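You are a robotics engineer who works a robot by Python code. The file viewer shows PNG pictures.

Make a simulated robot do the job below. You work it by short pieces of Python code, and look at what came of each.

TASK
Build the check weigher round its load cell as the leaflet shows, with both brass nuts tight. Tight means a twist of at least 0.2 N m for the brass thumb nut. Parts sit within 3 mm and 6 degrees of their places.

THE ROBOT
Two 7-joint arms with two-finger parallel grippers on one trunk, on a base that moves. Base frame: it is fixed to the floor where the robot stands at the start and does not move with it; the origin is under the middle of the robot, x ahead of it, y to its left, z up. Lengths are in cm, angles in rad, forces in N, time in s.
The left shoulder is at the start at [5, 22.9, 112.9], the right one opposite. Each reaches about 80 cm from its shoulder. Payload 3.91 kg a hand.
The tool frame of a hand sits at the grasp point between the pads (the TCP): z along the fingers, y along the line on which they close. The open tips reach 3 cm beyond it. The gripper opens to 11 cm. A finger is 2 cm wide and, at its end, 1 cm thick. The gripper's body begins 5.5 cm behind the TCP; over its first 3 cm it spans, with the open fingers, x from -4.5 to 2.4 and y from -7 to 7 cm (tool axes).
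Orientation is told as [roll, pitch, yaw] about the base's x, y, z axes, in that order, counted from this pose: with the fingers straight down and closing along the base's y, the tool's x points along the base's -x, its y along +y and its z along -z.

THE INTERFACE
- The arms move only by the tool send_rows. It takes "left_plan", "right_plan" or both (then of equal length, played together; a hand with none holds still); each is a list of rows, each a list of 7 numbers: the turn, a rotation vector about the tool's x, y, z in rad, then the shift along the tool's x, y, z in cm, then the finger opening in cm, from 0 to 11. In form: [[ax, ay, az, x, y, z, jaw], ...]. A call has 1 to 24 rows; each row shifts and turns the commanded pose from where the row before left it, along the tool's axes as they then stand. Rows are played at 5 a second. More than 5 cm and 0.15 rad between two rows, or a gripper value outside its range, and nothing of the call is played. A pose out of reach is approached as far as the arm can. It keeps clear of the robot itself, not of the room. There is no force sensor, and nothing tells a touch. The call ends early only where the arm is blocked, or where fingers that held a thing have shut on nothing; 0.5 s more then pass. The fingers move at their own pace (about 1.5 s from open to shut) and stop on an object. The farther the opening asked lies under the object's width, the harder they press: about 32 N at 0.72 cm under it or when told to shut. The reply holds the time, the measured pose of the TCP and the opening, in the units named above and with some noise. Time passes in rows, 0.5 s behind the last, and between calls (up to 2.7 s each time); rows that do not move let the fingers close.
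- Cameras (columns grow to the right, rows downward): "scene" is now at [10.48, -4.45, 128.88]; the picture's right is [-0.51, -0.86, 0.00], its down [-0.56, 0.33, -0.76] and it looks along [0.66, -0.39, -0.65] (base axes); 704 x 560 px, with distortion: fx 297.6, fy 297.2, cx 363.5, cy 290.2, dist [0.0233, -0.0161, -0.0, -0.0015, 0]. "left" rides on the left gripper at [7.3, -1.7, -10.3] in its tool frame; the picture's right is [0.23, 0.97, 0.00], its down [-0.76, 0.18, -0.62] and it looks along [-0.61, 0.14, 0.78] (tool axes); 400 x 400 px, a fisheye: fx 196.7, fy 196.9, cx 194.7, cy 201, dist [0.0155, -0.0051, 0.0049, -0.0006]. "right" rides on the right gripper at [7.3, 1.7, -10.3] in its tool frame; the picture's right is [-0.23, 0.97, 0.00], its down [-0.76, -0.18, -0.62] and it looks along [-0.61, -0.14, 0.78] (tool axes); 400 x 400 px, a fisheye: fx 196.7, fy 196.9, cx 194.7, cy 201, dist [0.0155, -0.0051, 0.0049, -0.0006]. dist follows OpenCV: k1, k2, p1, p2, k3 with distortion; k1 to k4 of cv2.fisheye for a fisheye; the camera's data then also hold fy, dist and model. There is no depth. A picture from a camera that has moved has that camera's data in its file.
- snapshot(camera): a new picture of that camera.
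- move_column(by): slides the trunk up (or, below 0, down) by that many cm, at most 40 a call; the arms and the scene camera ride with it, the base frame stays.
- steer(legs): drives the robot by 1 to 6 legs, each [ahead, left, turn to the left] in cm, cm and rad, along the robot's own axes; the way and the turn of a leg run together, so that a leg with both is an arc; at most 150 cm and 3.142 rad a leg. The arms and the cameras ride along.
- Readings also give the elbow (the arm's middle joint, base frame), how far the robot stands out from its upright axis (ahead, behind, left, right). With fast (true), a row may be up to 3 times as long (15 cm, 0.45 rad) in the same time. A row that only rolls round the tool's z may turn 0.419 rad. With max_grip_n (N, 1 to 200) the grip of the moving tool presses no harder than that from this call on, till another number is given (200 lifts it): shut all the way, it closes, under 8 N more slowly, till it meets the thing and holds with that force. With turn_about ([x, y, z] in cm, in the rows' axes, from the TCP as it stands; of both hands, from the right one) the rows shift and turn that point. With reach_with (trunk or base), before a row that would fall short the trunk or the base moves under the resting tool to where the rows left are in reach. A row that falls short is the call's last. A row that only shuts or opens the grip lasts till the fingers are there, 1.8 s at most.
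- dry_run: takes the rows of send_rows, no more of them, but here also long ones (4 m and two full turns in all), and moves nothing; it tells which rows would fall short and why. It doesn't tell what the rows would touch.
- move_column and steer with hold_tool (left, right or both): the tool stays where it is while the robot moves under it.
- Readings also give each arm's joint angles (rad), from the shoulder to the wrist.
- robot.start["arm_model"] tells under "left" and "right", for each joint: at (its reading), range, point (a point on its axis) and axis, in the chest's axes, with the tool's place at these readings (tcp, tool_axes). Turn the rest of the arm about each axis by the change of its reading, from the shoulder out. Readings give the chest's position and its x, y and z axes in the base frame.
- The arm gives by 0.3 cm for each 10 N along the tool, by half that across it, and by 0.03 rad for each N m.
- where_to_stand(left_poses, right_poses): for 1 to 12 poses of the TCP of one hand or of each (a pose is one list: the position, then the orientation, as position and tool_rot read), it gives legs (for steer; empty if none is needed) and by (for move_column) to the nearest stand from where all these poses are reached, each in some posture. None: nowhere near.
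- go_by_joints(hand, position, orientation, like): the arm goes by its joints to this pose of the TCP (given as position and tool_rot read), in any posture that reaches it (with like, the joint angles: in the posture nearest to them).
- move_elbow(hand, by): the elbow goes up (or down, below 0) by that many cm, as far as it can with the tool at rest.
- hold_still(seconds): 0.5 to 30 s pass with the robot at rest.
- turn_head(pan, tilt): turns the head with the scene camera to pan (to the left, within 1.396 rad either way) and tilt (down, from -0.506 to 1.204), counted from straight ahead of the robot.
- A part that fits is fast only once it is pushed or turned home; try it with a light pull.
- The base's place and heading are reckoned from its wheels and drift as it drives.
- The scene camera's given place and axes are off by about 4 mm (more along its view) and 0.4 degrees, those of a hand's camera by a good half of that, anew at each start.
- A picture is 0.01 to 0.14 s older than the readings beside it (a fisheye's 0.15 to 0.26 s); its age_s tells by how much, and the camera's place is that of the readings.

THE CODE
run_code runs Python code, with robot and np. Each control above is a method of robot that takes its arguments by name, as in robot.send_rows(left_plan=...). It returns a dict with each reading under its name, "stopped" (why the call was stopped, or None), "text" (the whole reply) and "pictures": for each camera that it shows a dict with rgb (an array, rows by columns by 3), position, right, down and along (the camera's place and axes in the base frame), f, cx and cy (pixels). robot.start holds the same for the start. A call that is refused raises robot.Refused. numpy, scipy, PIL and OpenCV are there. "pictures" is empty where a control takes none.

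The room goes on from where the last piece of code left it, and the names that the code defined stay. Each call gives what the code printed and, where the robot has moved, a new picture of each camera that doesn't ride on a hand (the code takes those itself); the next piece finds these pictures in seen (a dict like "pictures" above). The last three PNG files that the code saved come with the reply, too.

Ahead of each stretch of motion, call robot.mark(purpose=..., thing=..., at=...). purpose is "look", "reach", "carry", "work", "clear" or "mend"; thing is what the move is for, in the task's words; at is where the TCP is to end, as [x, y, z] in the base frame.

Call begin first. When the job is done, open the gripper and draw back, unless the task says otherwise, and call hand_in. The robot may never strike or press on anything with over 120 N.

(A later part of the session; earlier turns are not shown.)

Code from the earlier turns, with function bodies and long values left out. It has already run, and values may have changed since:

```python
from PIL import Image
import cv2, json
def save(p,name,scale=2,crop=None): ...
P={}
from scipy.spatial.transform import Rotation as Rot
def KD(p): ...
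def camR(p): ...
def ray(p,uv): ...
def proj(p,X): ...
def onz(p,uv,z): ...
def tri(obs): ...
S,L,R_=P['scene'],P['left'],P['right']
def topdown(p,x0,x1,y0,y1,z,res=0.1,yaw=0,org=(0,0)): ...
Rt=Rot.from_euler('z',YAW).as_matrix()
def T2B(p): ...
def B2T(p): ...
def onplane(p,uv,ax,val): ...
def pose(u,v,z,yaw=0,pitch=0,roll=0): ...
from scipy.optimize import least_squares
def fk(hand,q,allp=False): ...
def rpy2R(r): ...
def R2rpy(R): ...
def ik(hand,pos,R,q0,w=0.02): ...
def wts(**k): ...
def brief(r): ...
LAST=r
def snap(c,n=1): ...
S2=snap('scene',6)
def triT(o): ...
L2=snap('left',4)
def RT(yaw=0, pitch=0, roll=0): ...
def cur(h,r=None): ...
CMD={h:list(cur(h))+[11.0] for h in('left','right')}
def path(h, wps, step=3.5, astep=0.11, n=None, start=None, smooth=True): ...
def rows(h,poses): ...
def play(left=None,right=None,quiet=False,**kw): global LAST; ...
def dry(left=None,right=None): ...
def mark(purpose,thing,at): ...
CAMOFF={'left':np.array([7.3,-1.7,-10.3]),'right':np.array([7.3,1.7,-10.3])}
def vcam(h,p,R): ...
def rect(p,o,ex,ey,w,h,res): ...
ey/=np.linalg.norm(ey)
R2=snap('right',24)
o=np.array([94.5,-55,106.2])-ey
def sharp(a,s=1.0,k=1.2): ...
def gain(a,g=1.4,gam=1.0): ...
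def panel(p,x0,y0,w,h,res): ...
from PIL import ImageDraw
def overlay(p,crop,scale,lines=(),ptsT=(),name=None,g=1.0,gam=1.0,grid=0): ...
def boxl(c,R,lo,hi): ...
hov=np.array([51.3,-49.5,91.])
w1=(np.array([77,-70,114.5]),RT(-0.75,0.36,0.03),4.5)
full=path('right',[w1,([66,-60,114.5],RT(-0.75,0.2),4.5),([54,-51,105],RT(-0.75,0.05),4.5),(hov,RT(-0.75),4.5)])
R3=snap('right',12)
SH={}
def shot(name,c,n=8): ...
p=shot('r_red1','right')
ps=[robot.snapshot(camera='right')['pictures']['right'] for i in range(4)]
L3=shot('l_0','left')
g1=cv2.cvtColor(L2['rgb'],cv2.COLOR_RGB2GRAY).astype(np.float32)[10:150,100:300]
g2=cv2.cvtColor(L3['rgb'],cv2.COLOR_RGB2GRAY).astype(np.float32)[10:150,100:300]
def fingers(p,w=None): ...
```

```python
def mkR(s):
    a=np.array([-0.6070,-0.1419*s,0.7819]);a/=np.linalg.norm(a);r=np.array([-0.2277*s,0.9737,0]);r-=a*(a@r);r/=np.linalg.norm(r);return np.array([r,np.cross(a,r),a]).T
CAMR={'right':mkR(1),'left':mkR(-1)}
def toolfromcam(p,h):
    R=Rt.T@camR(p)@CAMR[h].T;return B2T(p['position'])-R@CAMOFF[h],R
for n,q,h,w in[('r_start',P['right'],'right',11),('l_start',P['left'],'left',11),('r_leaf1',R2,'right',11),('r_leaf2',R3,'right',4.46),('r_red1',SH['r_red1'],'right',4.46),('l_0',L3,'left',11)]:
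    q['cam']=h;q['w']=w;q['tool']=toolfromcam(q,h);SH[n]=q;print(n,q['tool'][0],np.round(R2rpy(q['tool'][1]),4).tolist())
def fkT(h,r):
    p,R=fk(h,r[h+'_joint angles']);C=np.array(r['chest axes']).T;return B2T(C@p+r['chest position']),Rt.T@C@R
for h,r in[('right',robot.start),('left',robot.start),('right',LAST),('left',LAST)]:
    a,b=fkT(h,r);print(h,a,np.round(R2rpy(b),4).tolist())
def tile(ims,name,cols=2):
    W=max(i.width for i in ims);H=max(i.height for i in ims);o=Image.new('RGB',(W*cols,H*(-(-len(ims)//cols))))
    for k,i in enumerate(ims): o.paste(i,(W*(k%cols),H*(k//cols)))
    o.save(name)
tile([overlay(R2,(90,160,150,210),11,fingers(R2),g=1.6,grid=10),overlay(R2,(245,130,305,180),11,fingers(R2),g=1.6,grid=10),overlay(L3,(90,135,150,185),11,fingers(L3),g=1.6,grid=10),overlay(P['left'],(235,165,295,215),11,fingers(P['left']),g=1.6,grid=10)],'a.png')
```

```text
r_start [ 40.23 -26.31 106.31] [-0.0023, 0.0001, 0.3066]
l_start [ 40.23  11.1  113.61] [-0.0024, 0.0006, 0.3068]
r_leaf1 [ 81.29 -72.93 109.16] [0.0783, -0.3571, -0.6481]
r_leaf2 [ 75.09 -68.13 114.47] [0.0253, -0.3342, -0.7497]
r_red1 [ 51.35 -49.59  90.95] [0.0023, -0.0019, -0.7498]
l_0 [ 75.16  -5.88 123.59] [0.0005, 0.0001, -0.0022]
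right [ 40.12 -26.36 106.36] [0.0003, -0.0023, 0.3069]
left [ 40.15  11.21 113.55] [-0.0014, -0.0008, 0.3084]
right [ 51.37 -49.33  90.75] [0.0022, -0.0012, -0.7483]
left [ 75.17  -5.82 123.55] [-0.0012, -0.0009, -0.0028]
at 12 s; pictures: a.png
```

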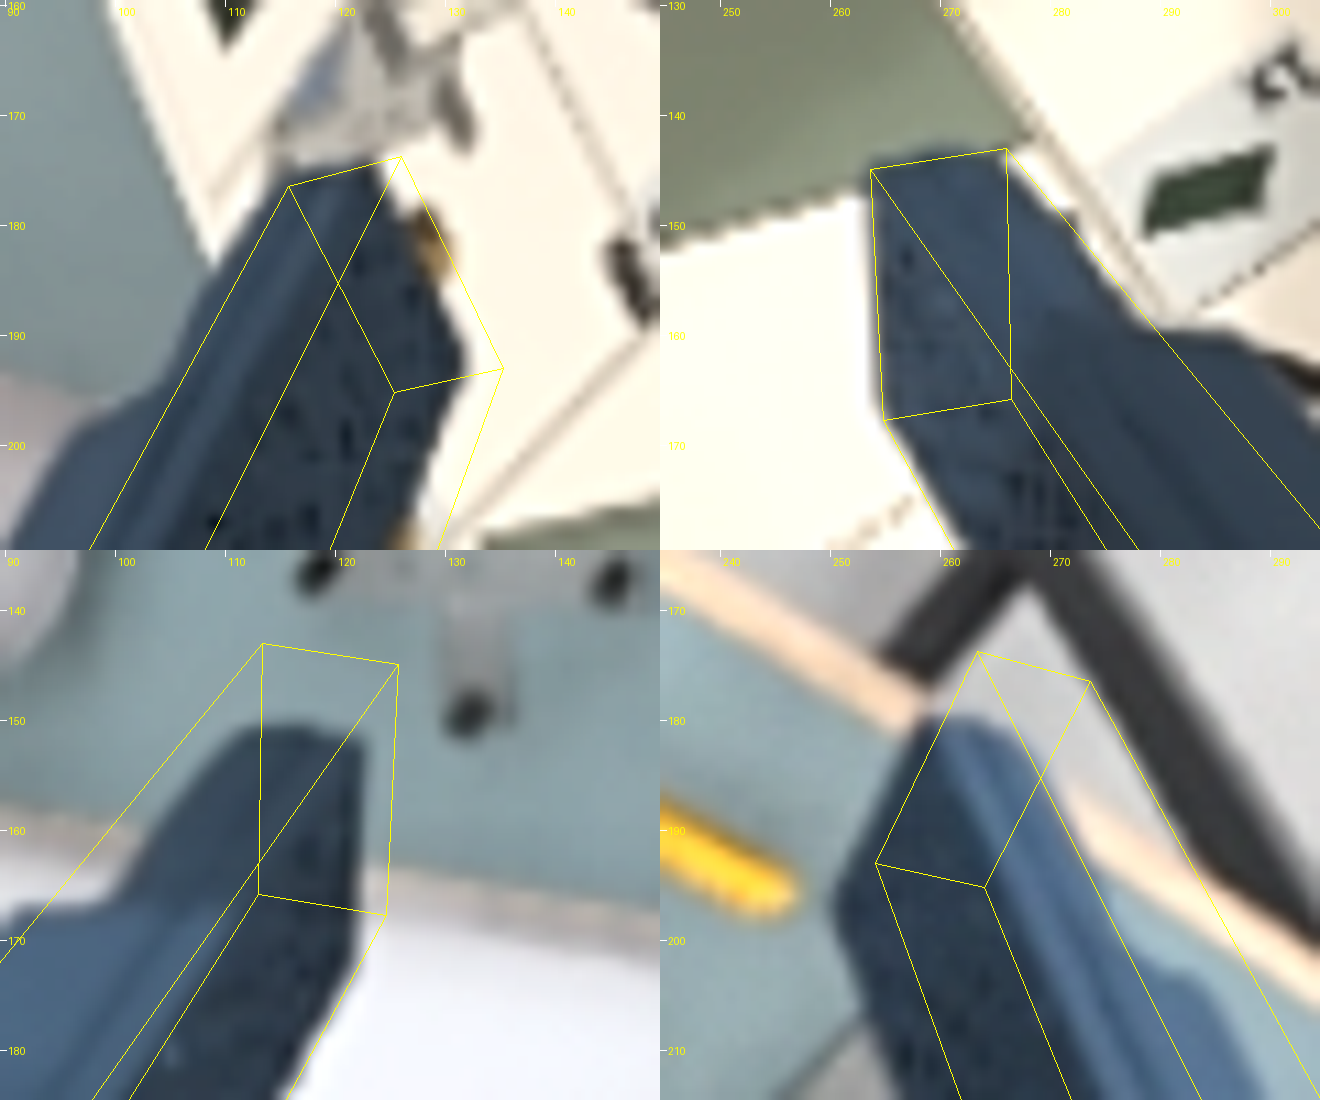

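```python
from scipy.sparse import lil_matrix
def shot(name,c,n=8):
    p=snap(c,n);p['cam']=c
    if c!='scene': p['tool']=toolfromcam(p,c);p['w']=LAST[c+'_width']
    SH[name]=p;return C(name)
S['cam']='scene';S2['cam']='scene';SH['s_start']=S;SH['s_1']=S2
CAL={'left':np.zeros(6),'right':np.zeros(6),'scene':np.zeros(6),'base':np.zeros(3),'e':np.zeros(2)}
def campose(name,cal):
    p=SH[name]
    if '_R' not in p: p['_R']=camR(p)
    d=cal[p['cam']];R=p['_R'];pos=p['position']+R@d[:3];R=R@Rot.from_rotvec(d[3:]).as_matrix()
    if name.endswith('start'):
        Z=Rot.from_euler('z',cal['base'][2]).as_matrix();pos=Z@pos+[cal['base'][0],cal['base'][1],0];R=Z@R
    return pos,R
def C(name,cal=None):
    q=dict(SH[name]);q['position'],R=campose(name,cal or CAL);q['right'],q['down'],q['along']=R.T;q['name']=name;return q
FING=[('r_leaf1',1,-1,(123.2,174.3)),('r_leaf1',-1,-1,(132.2,193)),('r_leaf1',1,1,(263.0,144.5)),('r_leaf1',-1,1,(264.7,167.5)),
('r_red1',1,-1,(160.7,164.2)),('r_red1',-1,-1,(167.7,184.5)),('r_red1',1,1,(220.5,151.7)),
('l_0',1,-1,(122.7,151.5)),('l_0',-1,-1,(122,172.5)),('l_0',1,1,(258.2,179.3)),('l_0',-1,1,(250,197))]
OBS={}
def gray(a): return cv2.cvtColor(a,cv2.COLOR_RGB2GRAY).astype(np.float32)
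def patch(p,X,ex,ey,half,res):
    n=int(round(half/res));g=np.arange(-n,n+1)*res;A,B=np.meshgrid(g,g)
    W=np.array(X)+A[...,None]*np.array(ex)+B[...,None]*np.array(ey)
    uv=proj(p,T2B(W.reshape(-1,3))).reshape(*A.shape,2).astype(np.float32)
    H,Wd=p['rgb'].shape[:2]
    ok=uv.min()>1 and uv[...,0].max()<Wd-2 and uv[...,1].max()<H-2 and (T2B(X)-p['position'])@p['along']>0
    if p['model']=='fisheye': ok=ok and np.hypot(uv[...,0]-p['cx'],uv[...,1]-p['cy']).max()<215
    else: ok=ok and (T2B(X)-p['position'])@p['along']>0.5*np.linalg.norm(T2B(X)-p['position'])
    J=np.c_[uv[n,n+1]-uv[n,n],uv[n+1,n]-uv[n,n]]/res
    return cv2.remap(p['rgb'],uv[...,0],uv[...,1],cv2.INTER_CUBIC),ok,np.linalg.svd(J)[1]
def match(X,ex,ey,half,names,search=0.8,thr=0.85,res=None,ref=None):
    res=res or half/20
    cand=[]
    for n in names:
        c=C(n);a,ok,sv=patch(c,X,ex,ey,half+search,res)
        if ok and sv[1]*half>3.0: cand.append((sv[1],n,c,a))
    if len(cand)<2: return {}
    cand.sort(key=lambda t:-t[0])
    if ref:
        cand.sort(key=lambda t:t[1]!=ref)
        if cand[0][1]!=ref: return {}
    s0,n0,c0,a0=cand[0];m=int(round(search/res));out={n0:proj(c0,T2B(X))}
    for s,n,c,a in cand[1:]:
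        t=gray(a0);b=gray(a);sg=0.75*np.sqrt(abs(1/s**2-1/s0**2))/res
        if sg>0.3:
            if s<s0: t=cv2.GaussianBlur(t,(0,0),sg)
            else: b=cv2.GaussianBlur(b,(0,0),sg)
        M=cv2.matchTemplate(b,t[m:-m,m:-m],cv2.TM_CCOEFF_NORMED);i,j=np.unravel_index(M.argmax(),M.shape)
        if M[i,j]<thr or min(i,j)<1 or max(i,j)>M.shape[0]-2: continue
        g=np.array([M[i,j+1]-M[i,j-1],M[i+1,j]-M[i-1,j]])/2;hxy=(M[i+1,j+1]+M[i-1,j-1]-M[i+1,j-1]-M[i-1,j+1])/4
        Hs=np.array([[M[i,j+1]+M[i,j-1]-2*M[i,j],hxy],[hxy,M[i+1,j]+M[i-1,j]-2*M[i,j]]]);ev=np.linalg.eigvalsh(-Hs)
        if ev[0]<0.12*ev[1]: continue
        d=(np.array([j,i])-m-np.linalg.solve(Hs,g))*res
        out[n]=proj(c,T2B(np.array(X)+d[0]*np.array(ex)+d[1]*np.array(ey)))
    return out if len(out)>1 else {}
def triO(o): return triT([(C(n),uv) for n,uv in o.items()])
def fastproj(p,pos,R,X):
    c=(X-pos)@R;D=p['dist']
    if p['model']=='fisheye':
        r=np.hypot(c[:,0],c[:,1]); t=np.arctan2(r,c[:,2]); s=t*(1+D[0]*t**2+D[1]*t**4+D[2]*t**6+D[3]*t**8)/np.maximum(r,1e-9);x=c[:,0]*s;y=c[:,1]*s
    else:
        a=c[:,0]/c[:,2];b=c[:,1]/c[:,2];r2=a*a+b*b;k=1+D[0]*r2+D[1]*r2**2
        x=a*k+2*D[2]*a*b+D[3]*(r2+2*a*a);y=b*k+D[2]*(r2+2*b*b)+2*D[3]*a*b
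    return np.c_[x*p['f']+p['cx'],y*p['fy']+p['cy']]
def BA(verbose=True):
    keys=[k for k in OBS if len(OBS[k])>1];names=sorted({n for k in keys for n in OBS[k]})
    idx={n:np.array([i for i,k in enumerate(keys) if n in OBS[k]]) for n in names}
    uvs={n:np.array([OBS[keys[i]][n] for i in idx[n]],float) for n in names}
    loc={n:ray(SH[n],uvs[n])@camR(SH[n]) for n in names}
    X0=np.array([T2B(triO(OBS[k])[0]) for k in keys])
    un=lambda x:{'left':x[:6],'right':x[6:12],'scene':x[12:18],'base':x[18:21],'e':x[21:23]}
    sig=np.r_[[.25]*3,[.004]*3,[.25]*3,[.004]*3,[.4,.4,.6],[.007]*3,[.5,.5,.01],[.1,.05]]
    def f(x,ret=False):
        cal=un(x);A=np.zeros((len(keys),3,3));b=np.zeros((len(keys),3));cp={n:campose(n,cal) for n in set(names)|{g[0] for g in FING}}
        for n in names:
            pos,R=cp[n];d=loc[n]@R.T;w=(SH[n]['f']/np.linalg.norm(X0[idx[n]]-pos,axis=1))**2
            M=(np.eye(3)-d[:,:,None]*d[:,None,:])*w[:,None,None];A[idx[n]]+=M;b[idx[n]]+=M@pos
        X=np.linalg.solve(A+1e-9*np.eye(3),b[...,None])[...,0]
        rs={n:fastproj(SH[n],*cp[n],X[idx[n]])-uvs[n] for n in names}
        fr=[]
        for n,sx,sy,uv in FING:
            Pp,R=SH[n]['tool'];fr.append(fastproj(SH[n],*cp[n],T2B(Pp+R@[sx*(1+cal['e'][1]),sy*(SH[n]['w']/2+cal['e'][0]),3])[None])[0]-uv)
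        if ret: return X,rs,np.array(fr)
        return np.r_[np.concatenate([r.ravel() for r in rs.values()])/0.3,np.ravel(fr)/0.5,x/sig]
    s=least_squares(f,np.concatenate([CAL[k] for k in('left','right','scene','base','e')]),loss='soft_l1',x_scale=sig)
    CAL.update({k:v.copy() for k,v in un(s.x).items()});X,rs,fr=f(s.x,True)
    sd=un(np.sqrt(np.diag(np.linalg.inv(s.jac.T@s.jac))))
    if verbose:
        for k in CAL: print(k,np.round(CAL[k],4).tolist(),'sd',np.round(sd[k],4).tolist())
        for h in('left','right'): print(h,'offset in tool',CAMR[h]@CAL[h][:3])
        print({n:(len(r),round(float(np.sqrt((r**2).mean())),2)) for n,r in rs.items()});print('fing',np.round(fr,1).tolist())
    return {k:B2T(x) for k,x in zip(keys,X)}
def planefeat(tag,o,ex,ey,w,h,ref,half,N=40,names=None,search=1.0):
    im=gray(rect(C(ref),o,ex,ey,w,h,0.1));cs=cv2.goodFeaturesToTrack(cv2.GaussianBlur(im,(0,0),2),N,0.02,25,blockSize=15);k=0
    for i,(x,y) in enumerate(cs[:,0]):
        X=np.array(o)+np.array(ex)*x*.1+np.array(ey)*y*.1
        m=match(X,ex,ey,half,names or list(SH),search=search,thr=0.9,ref=ref)
        if m: OBS[f'{tag}{i}']=m;k+=1
    print(tag,k)
planefeat('call',[71.5,-36,106.2],[0,-1,0],ey,41,29,'r_red1',2.2)
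planefeat('callb',[71.5,-36,106.2],[0,-1,0],ey,41,29,'s_1',2.2,25)
planefeat('wei',[94.5,-57,106.2],[0,-1,0],ey,41,29,'r_leaf1',2.2)
planefeat('gri',[94.5,69,106.2],[0,-1,0],ey,41,29,'s_1',2.5,25)
EX,EY=[1,0,0],[0,1,0]
for k,X,hf in[('yellow',B2T(onz(S2,(323,317),81.5)),2),('pink',B2T(onz(S2,(355.5,323),81.5)),2.6),('cap1',B2T(onz(S2,(215.5,304),81.2)),2.6),('cap2',B2T(onz(S2,(501.5,247.5),81.2)),2.6),('nut1',B2T(onz(S2,(259,269.5),80.8)),2),('red',[51.4,-49.4,80.8],1.6)]:
    OBS[k]=match(X,EX,EY,hf,list(SH),search=1.2);print(k,list(OBS[k]))
XS=BA()
print({k:v for k,v in XS.items() if k[:3] not in('cal','wei','gri')})
```

```text
call 6
callb 4
wei 26
gri 21
yellow []
pink ['s_1', 'l_0', 's_start']
cap1 []
cap2 ['s_1', 'l_0']
nut1 ['s_1', 'l_0']
red []
left [0.3061, -0.4955, -0.3492, -0.0087, 0.001, 0.0026] sd [0.0479, 0.066, 0.1154, 0.0037, 0.0022, 0.0023]
right [0.2704, -0.3046, 0.2818, -0.0189, -0.0063, -0.006] sd [0.0413, 0.0481, 0.1276, 0.0027, 0.0022, 0.0018]
scene [-0.26, -0.0507, -1.006, -0.007, 0.0067, 0.0021] sd [0.1519, 0.1536, 0.1447, 0.0019, 0.0024, 0.0014]
base [-0.3674, 0.7068, -0.0036] sd [0.1738, 0.2442, 0.0031]
e [0.0192, -0.0317] sd [0.0385, 0.0183]
left offset in tool [0.66 0.16 0.04]
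right offset in tool [-0.    0.28  0.41]
{'l_0': (22, 0.12), 'r_leaf1': (26, 0.12), 'r_leaf2': (25, 0.15), 'r_red1': (8, 0.1), 'r_start': (6, 0.13), 's_1': (38, 0.15), 's_start': (17, 0.1)}
fing [[-0.3, -0.8], [0.1, -0.7], [0.7, 0.3], [-0.0, -0.2], [-0.1, 0.2], [0.5, 0.3], [-0.6, 0.4], [-0.2, 0.0], [-0.1, 0.3], [0.3, -0.6], [-0.2, -0.3]]
{'pink': array([74.67, -8.61, 80.68]), 'cap2': array([ 92.12, -50.44,  79.22]), 'nut1': array([93.49, 12.72, 80.26])}
at 12 s; pictures: none, as the robot has not moved
```

```python
def blob(name,uv,r,fn):
    a=SH[name]['rgb'].astype(float);u,v=int(round(uv[0])),int(round(uv[1]));w=fn(a[v-r:v+r+1,u-r:u+r+1]);g=np.arange(-r,r+1)
    return np.array([u+(w.sum(0)@g)/w.sum(),v+(w.sum(1)@g)/w.sum()]),w.sum()
redf=lambda a:np.clip(((a[...,0]-a[...,1])/(a[...,0]+a[...,1]+1)+0.02)/0.4,0,1)
o_={}
for n,uv,r in[('s_1',(597.3,407.5),11),('s_start',(528.5,308.7),8),('r_start',(83.5,156.5),7),('r_red1',(183,137),14)]:
    o_[n],A=blob(n,uv,r,redf);print(n,o_[n],A)
OBS['red']=o_
print(triO(o_))
XS=BA();print({k:v for k,v in XS.items() if k[:3] not in('cal','wei','gri')})
print(B2T(onz(C('r_red1'),o_['r_red1'],80.5)))
```

```text
s_1 [596.39 407.58] 133.40507362595827
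s_start [528.23 308.73] 66.92074419809607
r_start [ 83.08 156.62] 64.28622334616888
r_red1 [182.97 136.52] 258.837259410894
(array([ 50.68, -50.45,  79.95]), [array([ 0.2, -1.1]), array([-0.1, -0.6]), array([-0.2, -1.7]), array([ 1.4, -0.8])])
left [0.2969, -0.5115, -0.3296, -0.0095, 0.0015, 0.0026] sd [0.0477, 0.0656, 0.1034, 0.0037, 0.0021, 0.0022]
right [0.2642, -0.2304, 0.3154, -0.0132, -0.006, -0.0036] sd [0.0369, 0.0479, 0.1005, 0.0027, 0.0018, 0.0016]
scene [-0.1641, -0.0927, -1.0584, -0.0084, 0.0049, 0.0004] sd [0.1374, 0.1514, 0.1243, 0.0019, 0.0022, 0.0014]
base [-0.5893, 0.5233, -0.0009] sd [0.1374, 0.1854, 0.0023]
e [0.0114, -0.0336] sd [0.033, 0.018]
left offset in tool [0.66 0.15 0.06]
right offset in tool [-0.08  0.25  0.39]
{'l_0': (22, 0.11), 'r_leaf1': (26, 0.16), 'r_leaf2': (25, 0.2), 'r_red1': (9, 0.12), 'r_start': (7, 0.3), 's_1': (39, 0.16), 's_start': (18, 0.11)}
fing [[-0.4, -0.5], [-0.0, -0.4], [0.5, 0.2], [-0.1, -0.3], [-0.1, 0.3], [0.5, 0.5], [-0.8, 0.4], [-0.1, 0.0], [-0.1, 0.2], [0.3, -0.6], [-0.2, -0.3]]
{'pink': array([74.75, -8.6 , 80.45]), 'cap2': array([ 92.2 , -50.43,  79.14]), 'nut1': array([93.73, 12.91, 79.85]), 'red': array([ 50.63, -50.55,  79.89])}
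[ 50.51 -50.37  80.5 ]
at 12 s; pictures: none, as the robot has not moved
```

```python
print(CMD['right'][0],SH['r_red1']['tool'][0])
play(right=path('right',[([50.65,-50.45,86],RT(-1.5))],astep=0.14))
p=shot('r_red2','right');print(p['tool'][0],R2rpy(p['tool'][1]).tolist(),fkT('right',LAST)[0])
p2=shot('tmp','right');print(p2['tool'][0]);SH.pop('tmp')
overlay(p,(110,110,280,250),8,fingers(p),name='a.png',g=1.5,grid=10)
```

```text
[ 51.3 -49.5  91. ] [ 51.35 -49.59  90.95]
right at [ 50.63 -50.48  85.82] err [-0.02 -0.03 -0.18] rerr [0.001, -0.001, 0.004] w 4.46 elbow [ 32.76 -57.21 128.26] q [0.761, 1.88, -1.698, 2.176, -1.979, 0.705, -1.178] chest [ 33.53  -4.23 122.82]
[ 50.7  -50.57  85.83] [0.0025347544273023326, 0.00033504756620361675, -1.4942199488134351] [ 50.72 -50.39  85.79]
[ 50.7  -50.57  85.82]
at 14 s; pictures: scene, a.png
```

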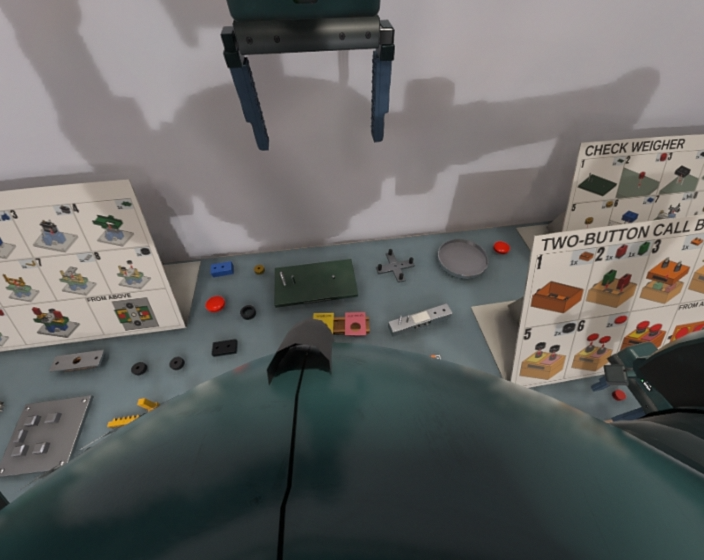

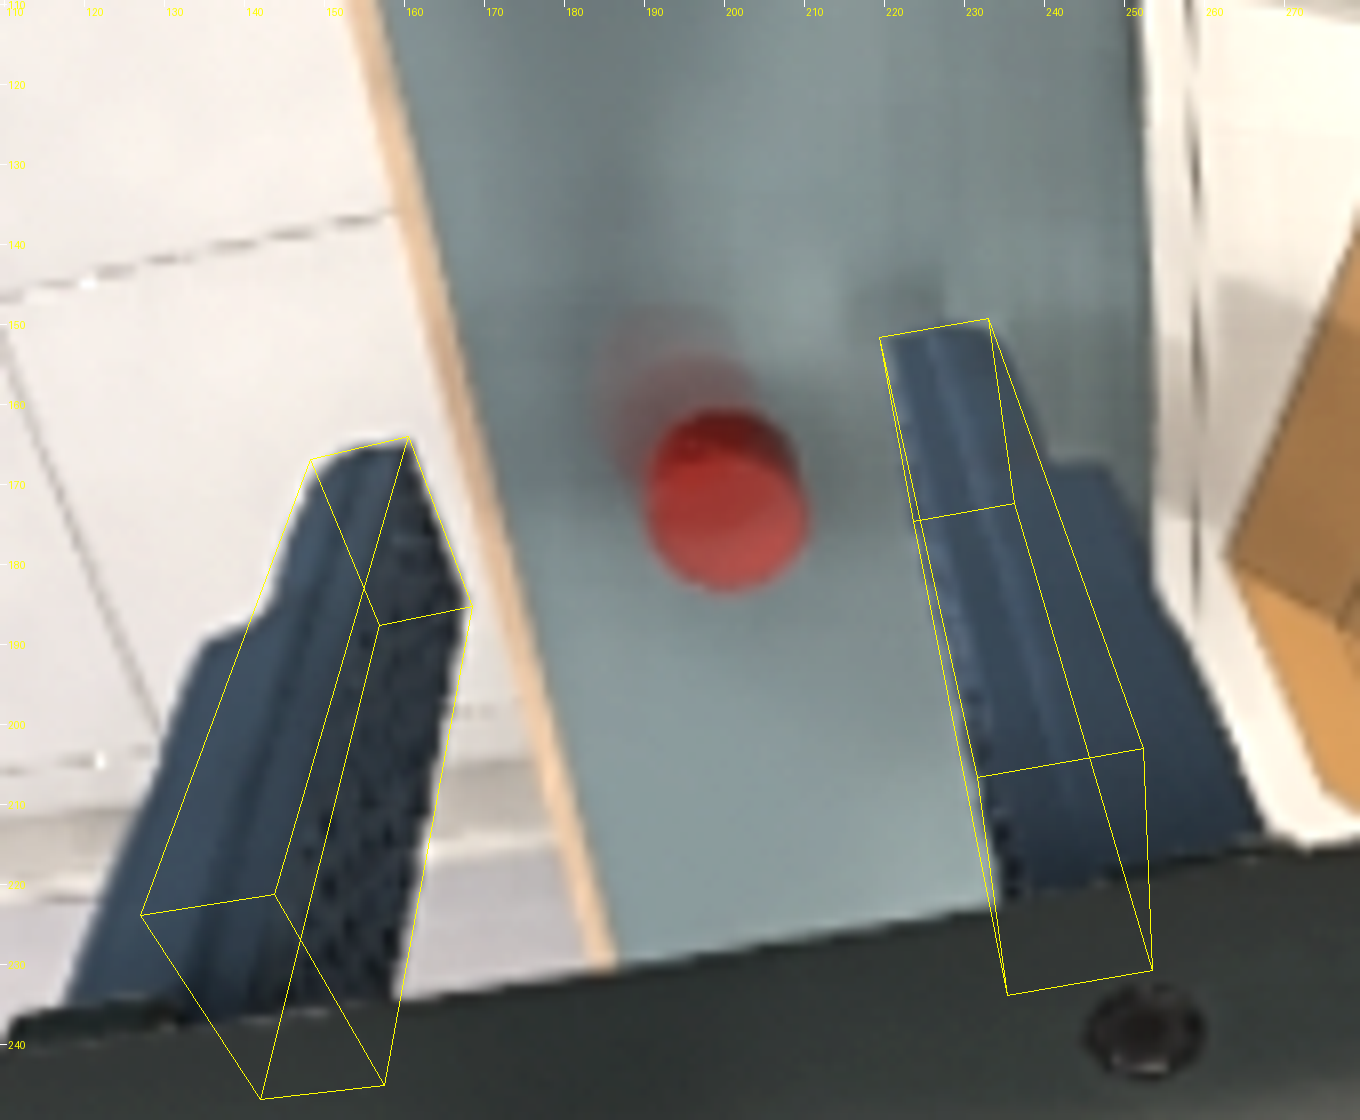

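```python
ims=[]
for i in range(2):
    q=shot('r_red2','right',1 if i==0 else 6);ims.append(overlay(q,(110,90,290,250),4,fingers(q),g=1.4,grid=20))
print(q['tool'][0])
s=shot('s_2','scene',4)
ims+=[overlay(C('s_1'),(560,350,680,440),6,grid=20),overlay(s,(560,350,680,440),6,grid=20)]
tile(ims,'a.png')
```

```text
[ 50.7  -50.57  85.82]
at 14 s; pictures: a.png
```

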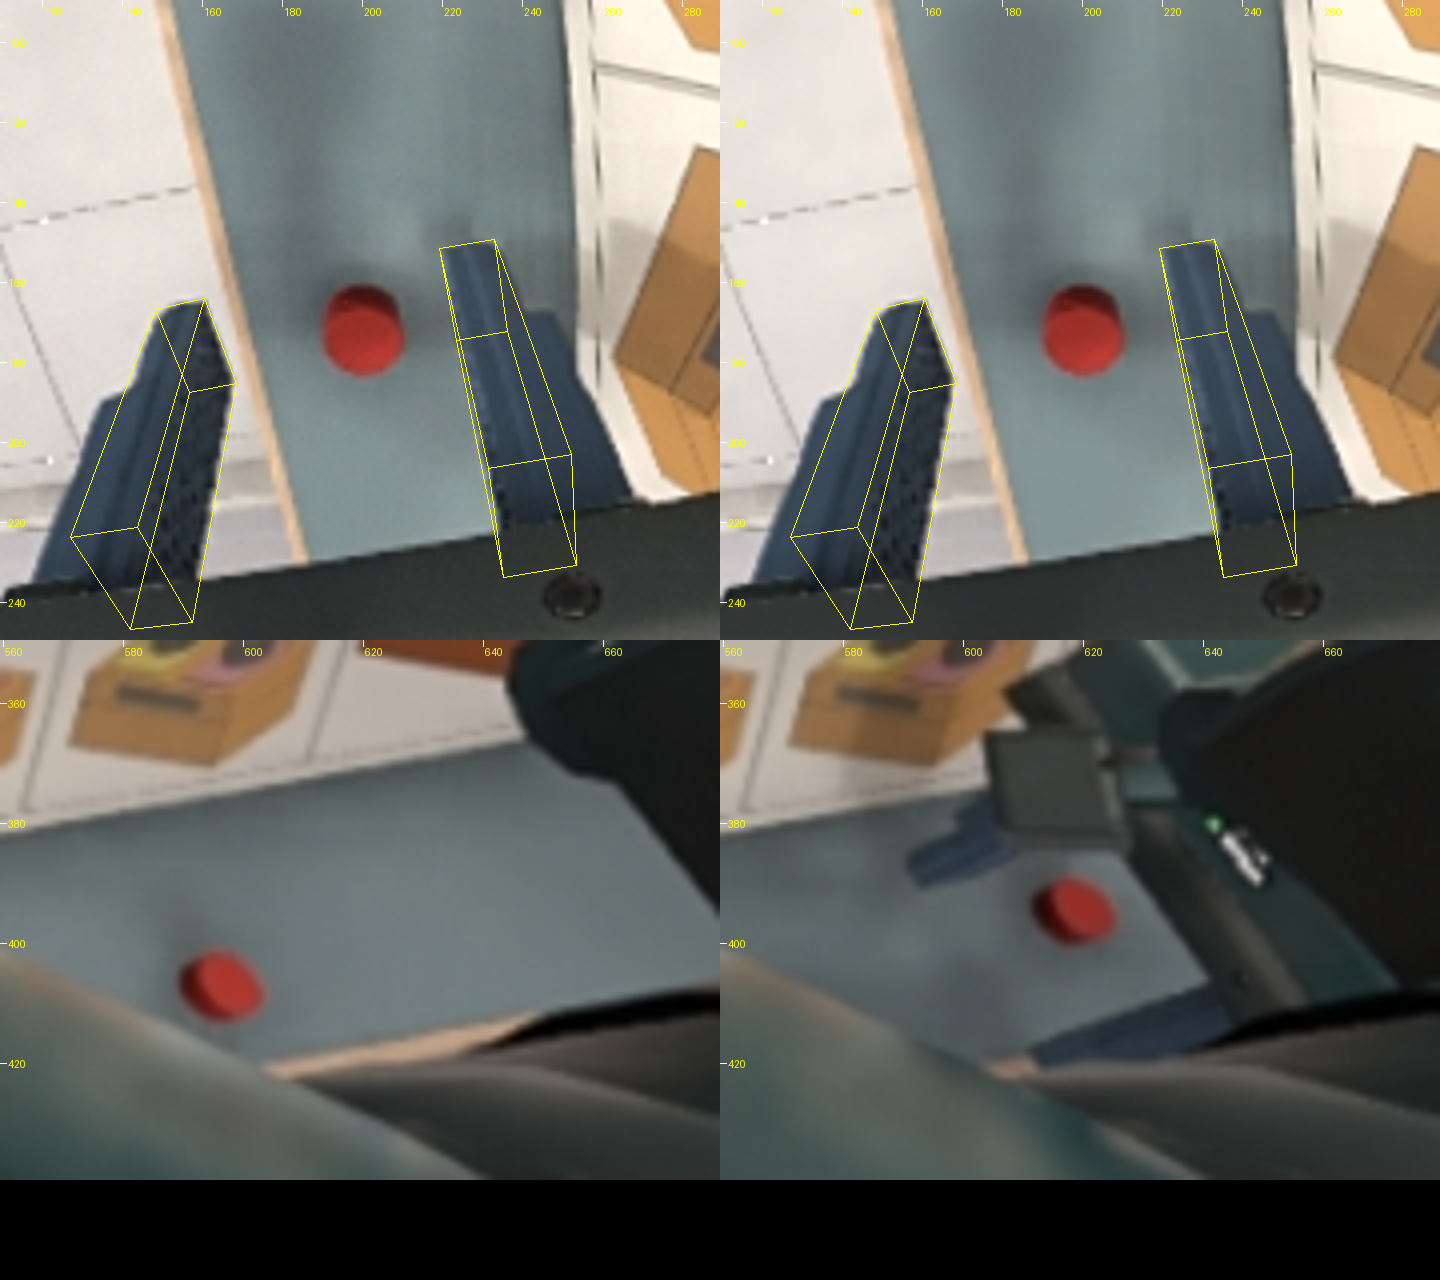

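```python
for k in[k for k in OBS if k.startswith('call')]: 
    pass
cp=np.array([XS[k] for k in XS if k.startswith('call')]);c0=cp.mean(0);print(cp)
t=(106.2-c0[2])/ey[2];oc=c0+ey*t;print(oc)
for k in[k for k in OBS if k.startswith('call')]: OBS.pop(k)
nm=['r_red1','r_red2','s_1','r_start','s_start']
planefeat('call',[oc[0],-36,106.2],[0,-1,0],ey,41,31,'r_red1',1.8,80,names=nm)
planefeat('callc',[oc[0],-36,106.2],[0,-1,0],ey,41,31,'r_red2',1.5,80,names=nm)
planefeat('callb',[oc[0],-36,106.2],[0,-1,0],ey,41,31,'s_1',2.2,40,names=nm)
o2={}
for n,uv,r in[('s_2',(618.5,394.5),10),('r_red2',(200,172),16)]:
    o2[n],A=blob(n,uv,r,redf)
OBS['redB']=o2
XS=BA();print({k:v for k,v in XS.items() if k[:3] not in('cal','wei','gri')})
save(SH['r_red2'],'a.png',2.5)
```

```text
[[ 60.47 -43.86  87.35]
 [ 60.98 -40.84  88.2 ]
 [ 62.05 -43.44  90.11]
 [ 57.83 -37.82  82.93]
 [ 59.7  -39.    85.89]
 [ 59.24 -45.67  85.01]
 [ 60.93 -40.77  88.1 ]
 [ 60.37 -43.7   87.21]
 [ 61.61 -62.71  88.67]
 [ 62.29 -44.61  90.28]]
[ 70.68 -44.24 106.2 ]
call 7
callc 3
callb 15
left [0.2823, -0.4778, -0.2871, -0.0068, 0.0026, 0.0015] sd [0.0463, 0.0593, 0.0887, 0.0033, 0.0021, 0.002]
right [0.2289, -0.0835, 0.3782, -0.0028, -0.0029, -0.0012] sd [0.0307, 0.0357, 0.06, 0.0016, 0.0014, 0.0011]
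scene [-0.0753, -0.0223, -1.0696, -0.0089, 0.0036, -0.0024] sd [0.1255, 0.1241, 0.1006, 0.0014, 0.002, 0.0012]
base [-0.6467, 0.3322, 0.0013] sd [0.0988, 0.1249, 0.0015]
e [-0.0032, -0.0408] sd [0.0258, 0.017]
left offset in tool [0.6  0.15 0.07]
right offset in tool [-0.22  0.18  0.35]
{'l_0': (22, 0.12), 'r_leaf1': (26, 0.27), 'r_leaf2': (25, 0.34), 'r_red1': (12, 0.12), 'r_red2': (5, 0.35), 'r_start': (21, 0.11), 's_1': (53, 0.11), 's_2': (1, 6.36), 's_start': (28, 0.08)}
fing [[-0.6, -0.3], [-0.3, -0.2], [0.1, -0.0], [-0.4, -0.5], [-0.2, 0.4], [0.4, 0.6], [-1.1, 0.4], [-0.1, -0.0], [-0.1, 0.1], [0.2, -0.4], [-0.3, -0.2]]
{'pink': array([74.67, -8.6 , 80.36]), 'cap2': array([ 92.09, -50.27,  79.25]), 'nut1': array([93.66, 12.98, 79.66]), 'red': array([ 50.6 , -50.45,  79.94]), 'redB': array([ 51.55, -47.7 ,  88.41])}
at 14 s; pictures: a.png
```

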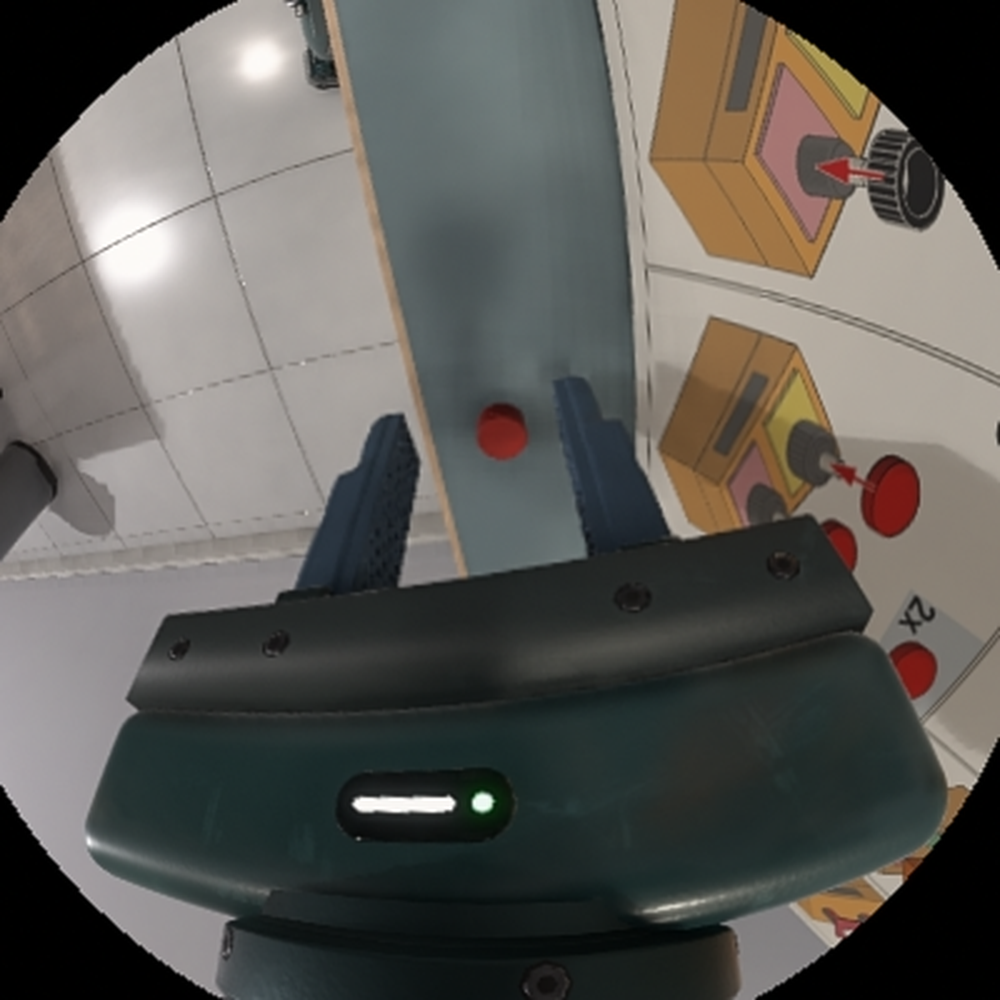

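```python
OBS.pop('redB')
for n in o2: print(n,o2[n],B2T(onz(C(n),o2[n],79.9)))
q=shot('tmp','right',2);s=shot('tmp2','scene',2)
a,_=blob('tmp',(200,172),18,redf);b,_=blob('tmp2',(618.5,394.5),10,redf);print(a,b)
print(B2T(SH['s_2']['position']),B2T(SH['s_1']['position']))
SH.pop('tmp');SH.pop('tmp2')
for n in o_: print(n,B2T(onz(C(n),o_[n],79.9)))
```

```text
s_2 [618.72 394.78] [ 52.07 -56.11  79.9 ]
r_red2 [200.21 172.36] [ 51.09 -52.63  79.9 ]
[200.21 172.36] [618.7  394.78]
[ 43.86  -5.42 136.9 ] [ 43.87  -5.43 136.88]
s_1 [ 50.57 -50.47  79.9 ]
s_start [ 50.65 -50.54  79.9 ]
r_start [ 50.64 -50.37  79.9 ]
r_red1 [ 50.6  -50.48  79.9 ]
at 14 s; pictures: none, as the robot has not moved
```

```python
LAST=robot.hold_still(seconds=0.8);brief(LAST)
q=shot('r_red3','right',6);s=shot('s_3','scene',4);print(q['tool'][0],q['age_s'],s['age_s'])
tile([overlay(q,(110,90,290,250),4,fingers(q),g=1.4,grid=20),overlay(s,(560,350,680,440),6,grid=20)],'a.png')
```

```text
stopped None t 14.8 base [30.95, -14.44, -0.312] chestT [ 33.53  -4.23 122.82]
  left T [ 75.13  -5.9  123.72] rot [0.001, -0.001, -0.002] w 11.0 elbowT [ 65.79  22.07 137.22] q [2.058, 0.185, -1.562, 1.456, -1.103, 1.716, -1.833]
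  right T [ 50.66 -50.48  85.81] rot [0.001, 0.002, -1.494] w 4.46 elbowT [ 33.06 -57.03 128.57] q [0.759, 1.88, -1.698, 2.175, -1.979, 0.705, -1.182]
[ 50.73 -50.55  85.82] 0.164 0.076
at 15 s; pictures: scene, a.png
```

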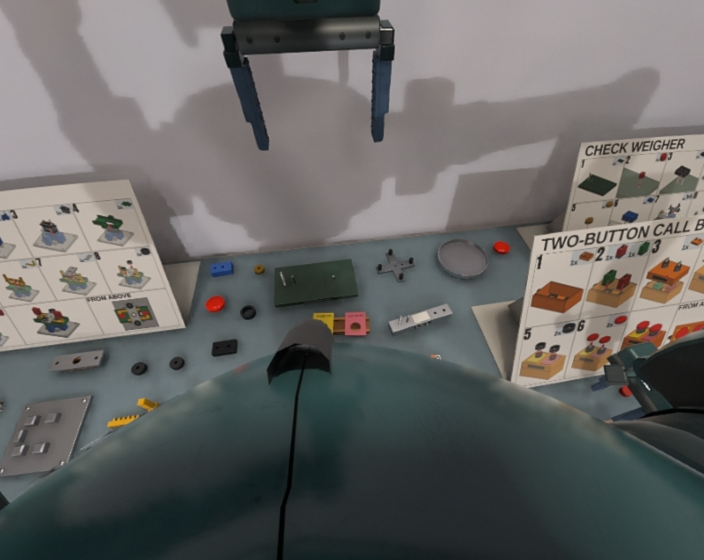

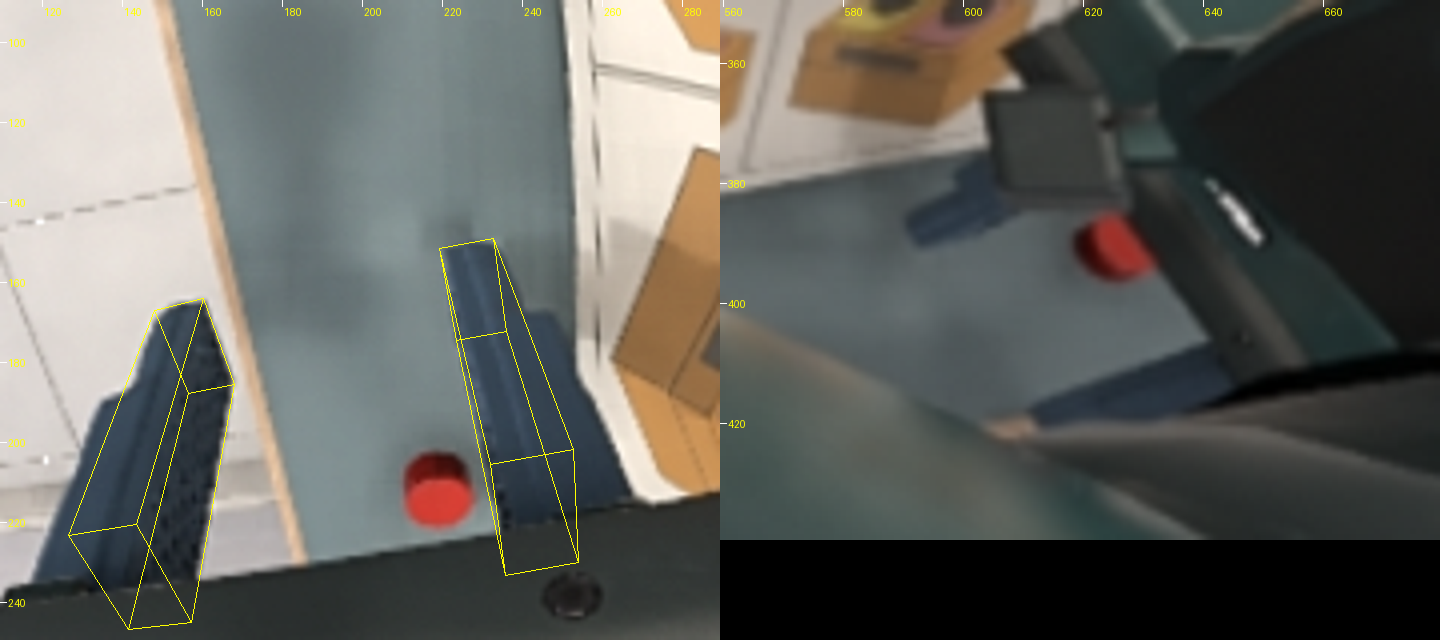

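```python
DP={}   # per-shot pose corrections
SIG={'r_leaf1':3,'r_leaf2':3,'r_red1':3,'r_red2':3}
def campose(name,cal):
    p=SH[name]
    if '_R' not in p: p['_R']=camR(p)
    d=cal[p['cam']]+cal.get('@'+name,0);R=p['_R'];pos=p['position']+R@d[:3];R=R@cv2.Rodrigues(d[3:])[0]
    if name.endswith('start'):
        Z=cv2.Rodrigues(np.array([0,0,cal['base'][2]]))[0];pos=Z@pos+[cal['base'][0],cal['base'][1],0];R=Z@R
    return pos,R
def BA(verbose=True):
    keys=[k for k in OBS if len(OBS[k])>1];names=sorted({n for k in keys for n in OBS[k]})
    idx={n:np.array([i for i,k in enumerate(keys) if n in OBS[k]]) for n in names}
    uvs={n:np.array([OBS[keys[i]][n] for i in idx[n]],float) for n in names}
    loc={n:ray(SH[n],uvs[n])@camR(SH[n]) for n in names}
    X0=np.array([T2B(triO(OBS[k])[0]) for k in keys])
    fr_=[n for n in names if n in SIG]
    def un(x):
        c={'left':x[:6],'right':x[6:12],'scene':x[12:18],'base':x[18:21],'e':x[21:23]}
        for i,n in enumerate(fr_): c['@'+n]=x[23+6*i:29+6*i]
        return c
    sig=np.concatenate([np.r_[[.25]*3,[.004]*3,[.25]*3,[.004]*3,[.4,.4,.6],[.007]*3,[.5,.5,.01],[.1,.05]]]+[SIG[n]*np.r_[[.03]*3,[.001]*3] for n in fr_])
    def f(x,ret=False):
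        cal=un(x);A=np.zeros((len(keys),3,3));b=np.zeros((len(keys),3));cp={n:campose(n,cal) for n in names}
        for n in names:
            pos,R=cp[n];d=loc[n]@R.T;w=(SH[n]['f']/np.linalg.norm(X0[idx[n]]-pos,axis=1))**2
            M=(np.eye(3)-d[:,:,None]*d[:,None,:])*w[:,None,None];A[idx[n]]+=M;b[idx[n]]+=M@pos
        X=np.linalg.solve(A+1e-9*np.eye(3),b[...,None])[...,0]
        rs={n:fastproj(SH[n],*cp[n],X[idx[n]])-uvs[n] for n in names}
        fr=[];c0={k:v for k,v in cal.items() if k[0]!='@'}
        for n,sx,sy,uv in FING:
            Pp,R=SH[n]['tool'];fr.append(fastproj(SH[n],*campose(n,c0),T2B(Pp+R@[sx*(1+cal['e'][1]),sy*(SH[n]['w']/2+cal['e'][0]),3])[None])[0]-uv)
        if ret: return X,rs,np.array(fr)
        return np.r_[np.concatenate([r.ravel() for r in rs.values()])/0.25,np.ravel(fr)/0.5,x/sig]
    x0=np.concatenate([CAL[k] for k in('left','right','scene','base','e')]+[CAL.get('@'+n,np.zeros(6)) for n in fr_])
    s=least_squares(f,x0,loss='soft_l1',x_scale=sig,f_scale=1.5)
    CAL.update({k:v.copy() for k,v in un(s.x).items()});X,rs,fr=f(s.x,True)
    sd=un(np.sqrt(np.diag(np.linalg.inv(s.jac.T@s.jac))))
    if verbose:
        for k in('left','right','scene','base','e'): print(k,np.round(CAL[k],4).tolist(),'sd',np.round(sd[k],4).tolist())
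        for h in('left','right'): print(h,'offset in tool',CAMR[h]@CAL[h][:3])
        print({n:(len(r),round(float(np.sqrt((r**2).mean())),2)) for n,r in rs.items()});print('fing',np.round(fr,1).tolist())
    return {k:B2T(x) for k,x in zip(keys,X)}
for k in[k for k in OBS if k.startswith('call')]: OBS.pop(k)
nm=['r_red1','r_red3','s_1','r_start','s_start']
planefeat('call',[oc[0],-36,106.2],[0,-1,0],ey,41,31,'r_red1',1.6,120,names=nm,search=.6)
planefeat('callc',[oc[0],-36,106.2],[0,-1,0],ey,41,31,'r_red3',1.2,120,names=nm,search=.6)
planefeat('callb',[oc[0],-36,106.2],[0,-1,0],ey,41,31,'s_1',2.2,40,names=nm)
XS=BA();print({k:v for k,v in XS.items() if k[:3] not in('cal','wei','gri')})
from scipy.ndimage import map_coordinates
def edgefit(model,x0,names,free=None,rng=2.5,iters=4,thr=3.0,verbose=True,prior=None):
    # model(x,name)-> (pts Nx3 , tangents Nx3) in T frame
    x=np.array(x0,float);free=list(range(len(x))) if free is None else list(free)
    cs={n:(C(n),)+campose(n,CAL) for n in names}
    for it in range(iters):
        data=[]
        for n in names:
            c,pos,R=cs[n];X,Tn=model(x,n);uv=fastproj(c,pos,R,T2B(X));t=fastproj(c,pos,R,T2B(X+1e-3*Tn))-uv;t/=np.linalg.norm(t,axis=1)[:,None];nr=np.c_[-t[:,1],t[:,0]]
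            rr=rng if it<2 else min(rng,1.2);s=np.arange(-rr-0.5,rr+0.51,0.1);Q=uv[:,None]+s[None,:,None]*nr[:,None]
            I=np.stack([map_coordinates(c['rgb'][...,k].astype(float),[Q[...,1],Q[...,0]],order=3,mode='nearest') for k in range(3)],-1)
            G=np.linalg.norm(I[:,10:]-I[:,:-10],axis=-1);ss=s[5:-5];j=G.argmax(1);ok=(G.max(1)>thr)&(j>0)&(j<len(ss)-1)
            data.append((n,ok,nr,uv+ss[j][:,None]*nr))
        def f(y):
            z=x.copy();z[free]=y;out=[]
            for n,ok,nr,tg in data:
                c,pos,R=cs[n];out.append((((fastproj(c,pos,R,T2B(model(z,n)[0]))-tg)*nr).sum(1))[ok])
            return np.concatenate(out+[0.05*(y-np.array(x0)[free])])
        sol=least_squares(f,x[free],loss='cauchy',f_scale=0.35);x[free]=sol.x
    if verbose: print('fit',np.round(x,3).tolist(),'n',len(sol.fun),'med',round(float(np.median(abs(sol.fun))),2))
    return x
def circ(c,r,a0=0,a1=2*np.pi,n=36,R=np.eye(3)):
    a=np.linspace(a0,a1,n,endpoint=(a1-a0<6.2));return np.array(c)+r*np.c_[np.cos(a),np.sin(a),0*a]@R.T,np.c_[-np.sin(a),np.cos(a),0*a]@R.T
def seg(a,b,n=12,m=0.1):
    a,b=np.array(a,float),np.array(b,float);t=np.linspace(m,1-m,n)[:,None];return a+t*(b-a),np.tile((b-a)/np.linalg.norm(b-a),(n,1))
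def cat(*L): return np.vstack([l[0] for l in L]),np.vstack([l[1] for l in L])
def camT(n): return B2T(campose(n,CAL)[0])
def cyl(x,n):
    u,v,zt,r,zb=x[:5];d=camT(n)-[u,v,0];a=np.arctan2(d[1],d[0])
    return cat(circ([u,v,zt],r),circ([u,v,zb],r,a-1.1,a+1.1,12))
print(B2T(onz(C('r_red3'),(219,214.5),80.4)))
xa=edgefit(cyl,[50.6,-50.45,80.4,.9,79.3],['r_red1','s_1','r_start','s_start'],rng=1.5)
X=B2T(onz(C('r_red3'),(219,214.7),xa[2]))
xb=edgefit(cyl,[X[0],X[1],xa[2],.9,79.3],['r_red3'],free=[0,1,3,4])
def show(model,x,names,half=25,scale=12,g=1.5,name='a.png',cols=2,gam=1.0):
    ims=[]
    for n in names:
        X=model(x,n)[0];uv=proj(C(n),T2B(X));u,v=((uv.min(0)+uv.max(0))/2).astype(int);crop=(u-half,v-half,u+half,v+half)
        im=overlay(C(n),crop,scale,g=g,gam=gam,grid=10);d=ImageDraw.Draw(im)
        for a,b in(uv+.5-crop[:2])*scale: d.ellipse([a-1,b-1,a+1,b+1],fill=(0,255,255))
        ims.append(im)
    tile(ims,name,min(cols,len(ims)))
show(cyl,xa,['r_red1','s_1'],18);show(cyl,xb,['r_red3'],18,name='b.png')
```

```text
call 8
callc 5
callb 15
left [0.3188, -0.3588, -0.4722, -0.0004, 0.0007, -0.0] sd [0.0417, 0.0464, 0.0982, 0.0024, 0.0019, 0.0017]
right [0.1592, 0.0518, 0.0966, 0.0027, -0.0004, -0.0011] sd [0.0299, 0.0343, 0.0957, 0.0013, 0.0015, 0.0011]
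scene [0.32, 0.2016, -0.9971, -0.0054, 0.0017, -0.003] sd [0.1259, 0.1029, 0.0902, 0.0014, 0.0018, 0.0012]
base [-0.2919, 0.1164, 0.0017] sd [0.1232, 0.0973, 0.0013]
e [0.077, -0.0283] sd [0.0299, 0.016]
left offset in tool [ 0.63  0.18 -0.15]
right offset in tool [-0.13  0.13  0.04]
{'l_0': (22, 0.07), 'r_leaf1': (26, 0.03), 'r_leaf2': (25, 0.04), 'r_red1': (13, 0.07), 'r_red3': (7, 0.05), 'r_start': (22, 0.05), 's_1': (56, 0.07), 's_start': (30, 0.14)}
fing [[0.0, -0.4], [0.2, -0.3], [0.1, 0.1], [-0.4, -0.5], [-0.2, 0.5], [0.3, 0.6], [-0.2, 0.3], [-0.1, -0.1], [-0.2, 0.1], [0.4, -0.3], [-0.1, 0.1]]
{'pink': array([74.28, -8.81, 81.  ]), 'cap2': array([ 91.47, -49.91,  80.09]), 'nut1': array([92.9 , 12.46, 80.54]), 'red': array([ 50.54, -50.11,  80.6 ])}
[ 52.45 -57.78  80.4 ]
fit [50.538, -50.121, 80.994, 0.883, 80.047] n 191 med 0.1
fit [52.467, -57.336, 80.994, 0.875, 79.0] n 49 med 0.17
at 15 s; pictures: a.png, b.png
```

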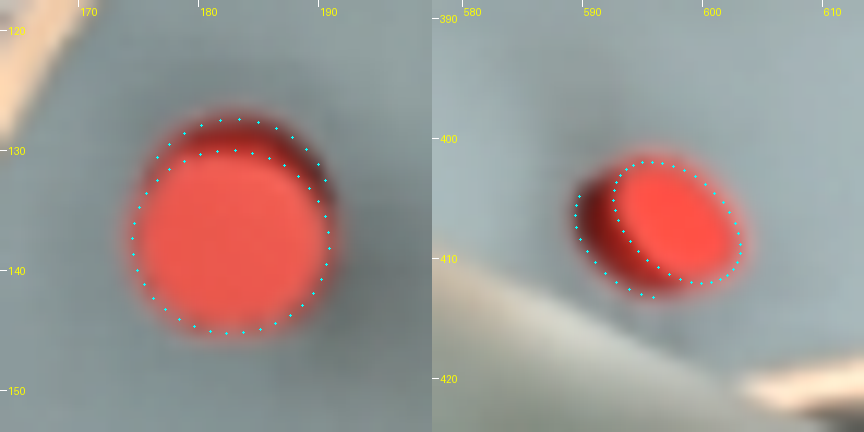

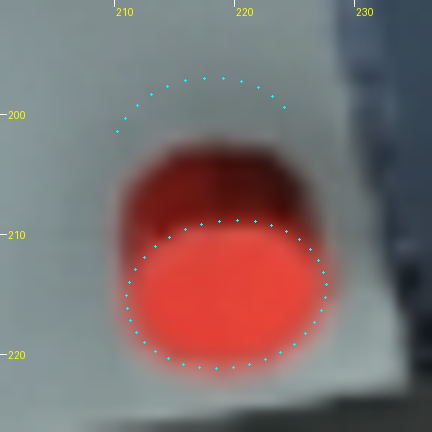

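```python
def settle(ps,n=1): return list(ps)+[ps[-1]]*n
mark('reach','red stop',[52.45,-57.3,83.2])
play(right=settle(path('right',[([52.4,-57.2,85.3],RT(-1.5))],step=2.5)))
q=shot('r_red4','right');print(q['tool'][0],R2rpy(q['tool'][1]).tolist())
xb=edgefit(cyl,[52.47,-57.34,81,.88,79.9],['r_red3','r_red4'])
show(cyl,xb,['r_red3','r_red4'],22)
```

```text
right at [ 52.47 -57.12  85.25] err [ 0.07  0.08 -0.05] rerr [0.002, -0.001, 0.006] w 4.46 elbow [ 33.53 -57.58 127.19] q [0.798, 1.854, -1.689, 1.929, -1.696, 0.688, -1.529] chest [ 33.42  -4.21 123.1 ]
[ 52.34 -57.18  85.25] [0.0012980780929884306, 0.0008253094374808256, -1.4933156729844939]
fit [52.42, -57.271, 81.089, 0.882, 80.07] n 98 med 0.2
at 16 s; pictures: scene, a.png
```

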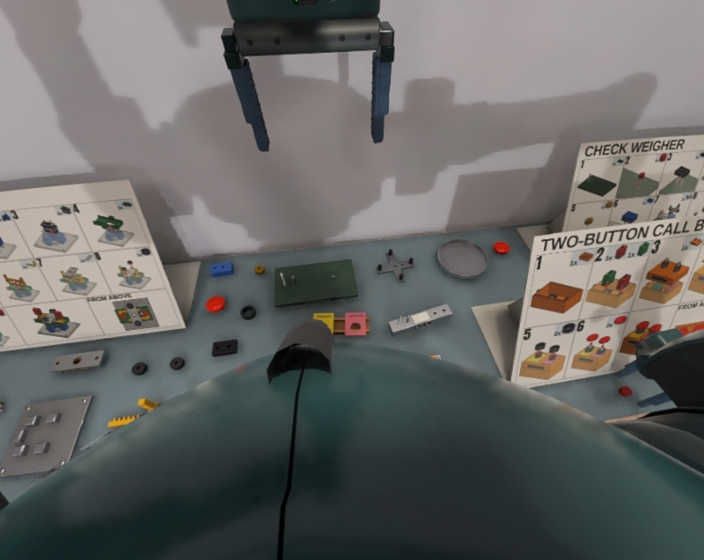

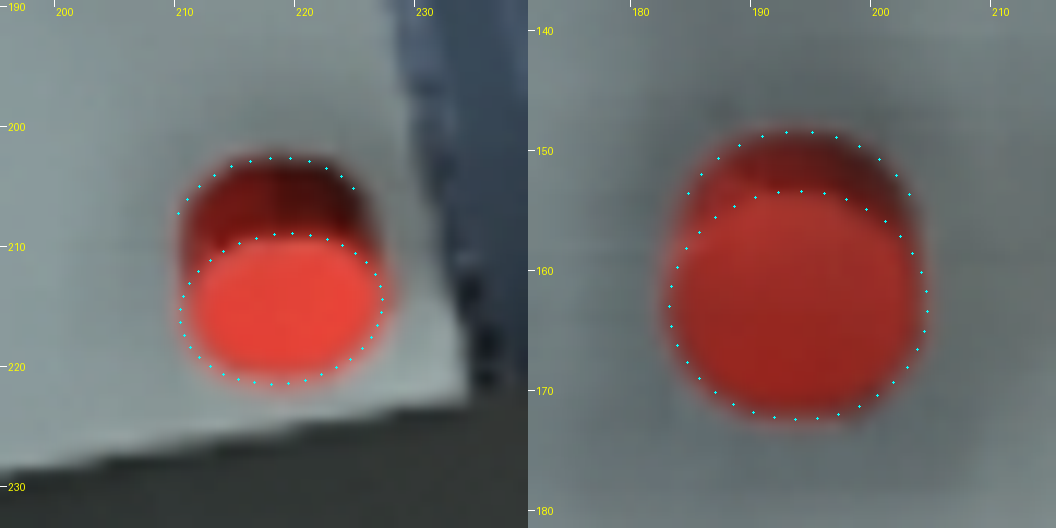

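```python
ZT=80.05
g=np.array([52.46,-57.28,83.37])
def jaw(h,w): return [(CMD[h][0],CMD[h][1],w)]
ps=path('right',[(g,RT(-1.5),3.2)],step=1.0)
play(right=ps+[(g,RT(-1.5),0.0)])
q=shot('r_red5','right');print(q['tool'][0],R2rpy(q['tool'][1]).tolist())
xc=edgefit(cyl,xb,['r_red5'],free=[0,1])
show(cyl,xc,['r_red5'],30)
```

```text
right at [ 52.6  -57.28  83.25] err [ 0.14  0.   -0.12] rerr [0.002, 0.001, 0.006] w 1.7 elbow [ 34.62 -57.89 126.51] q [0.778, 1.799, -1.712, 1.881, -1.712, 0.648, -1.511] chest [ 33.43  -4.23 123.1 ]
[ 52.56 -57.29  83.2 ] [7.119703465607863e-05, 0.0030238571512684054, -1.4923751844328002]
fit [52.614, -57.194, 81.089, 0.882, 80.07] n 40 med 0.25
at 18 s; pictures: scene, a.png
```

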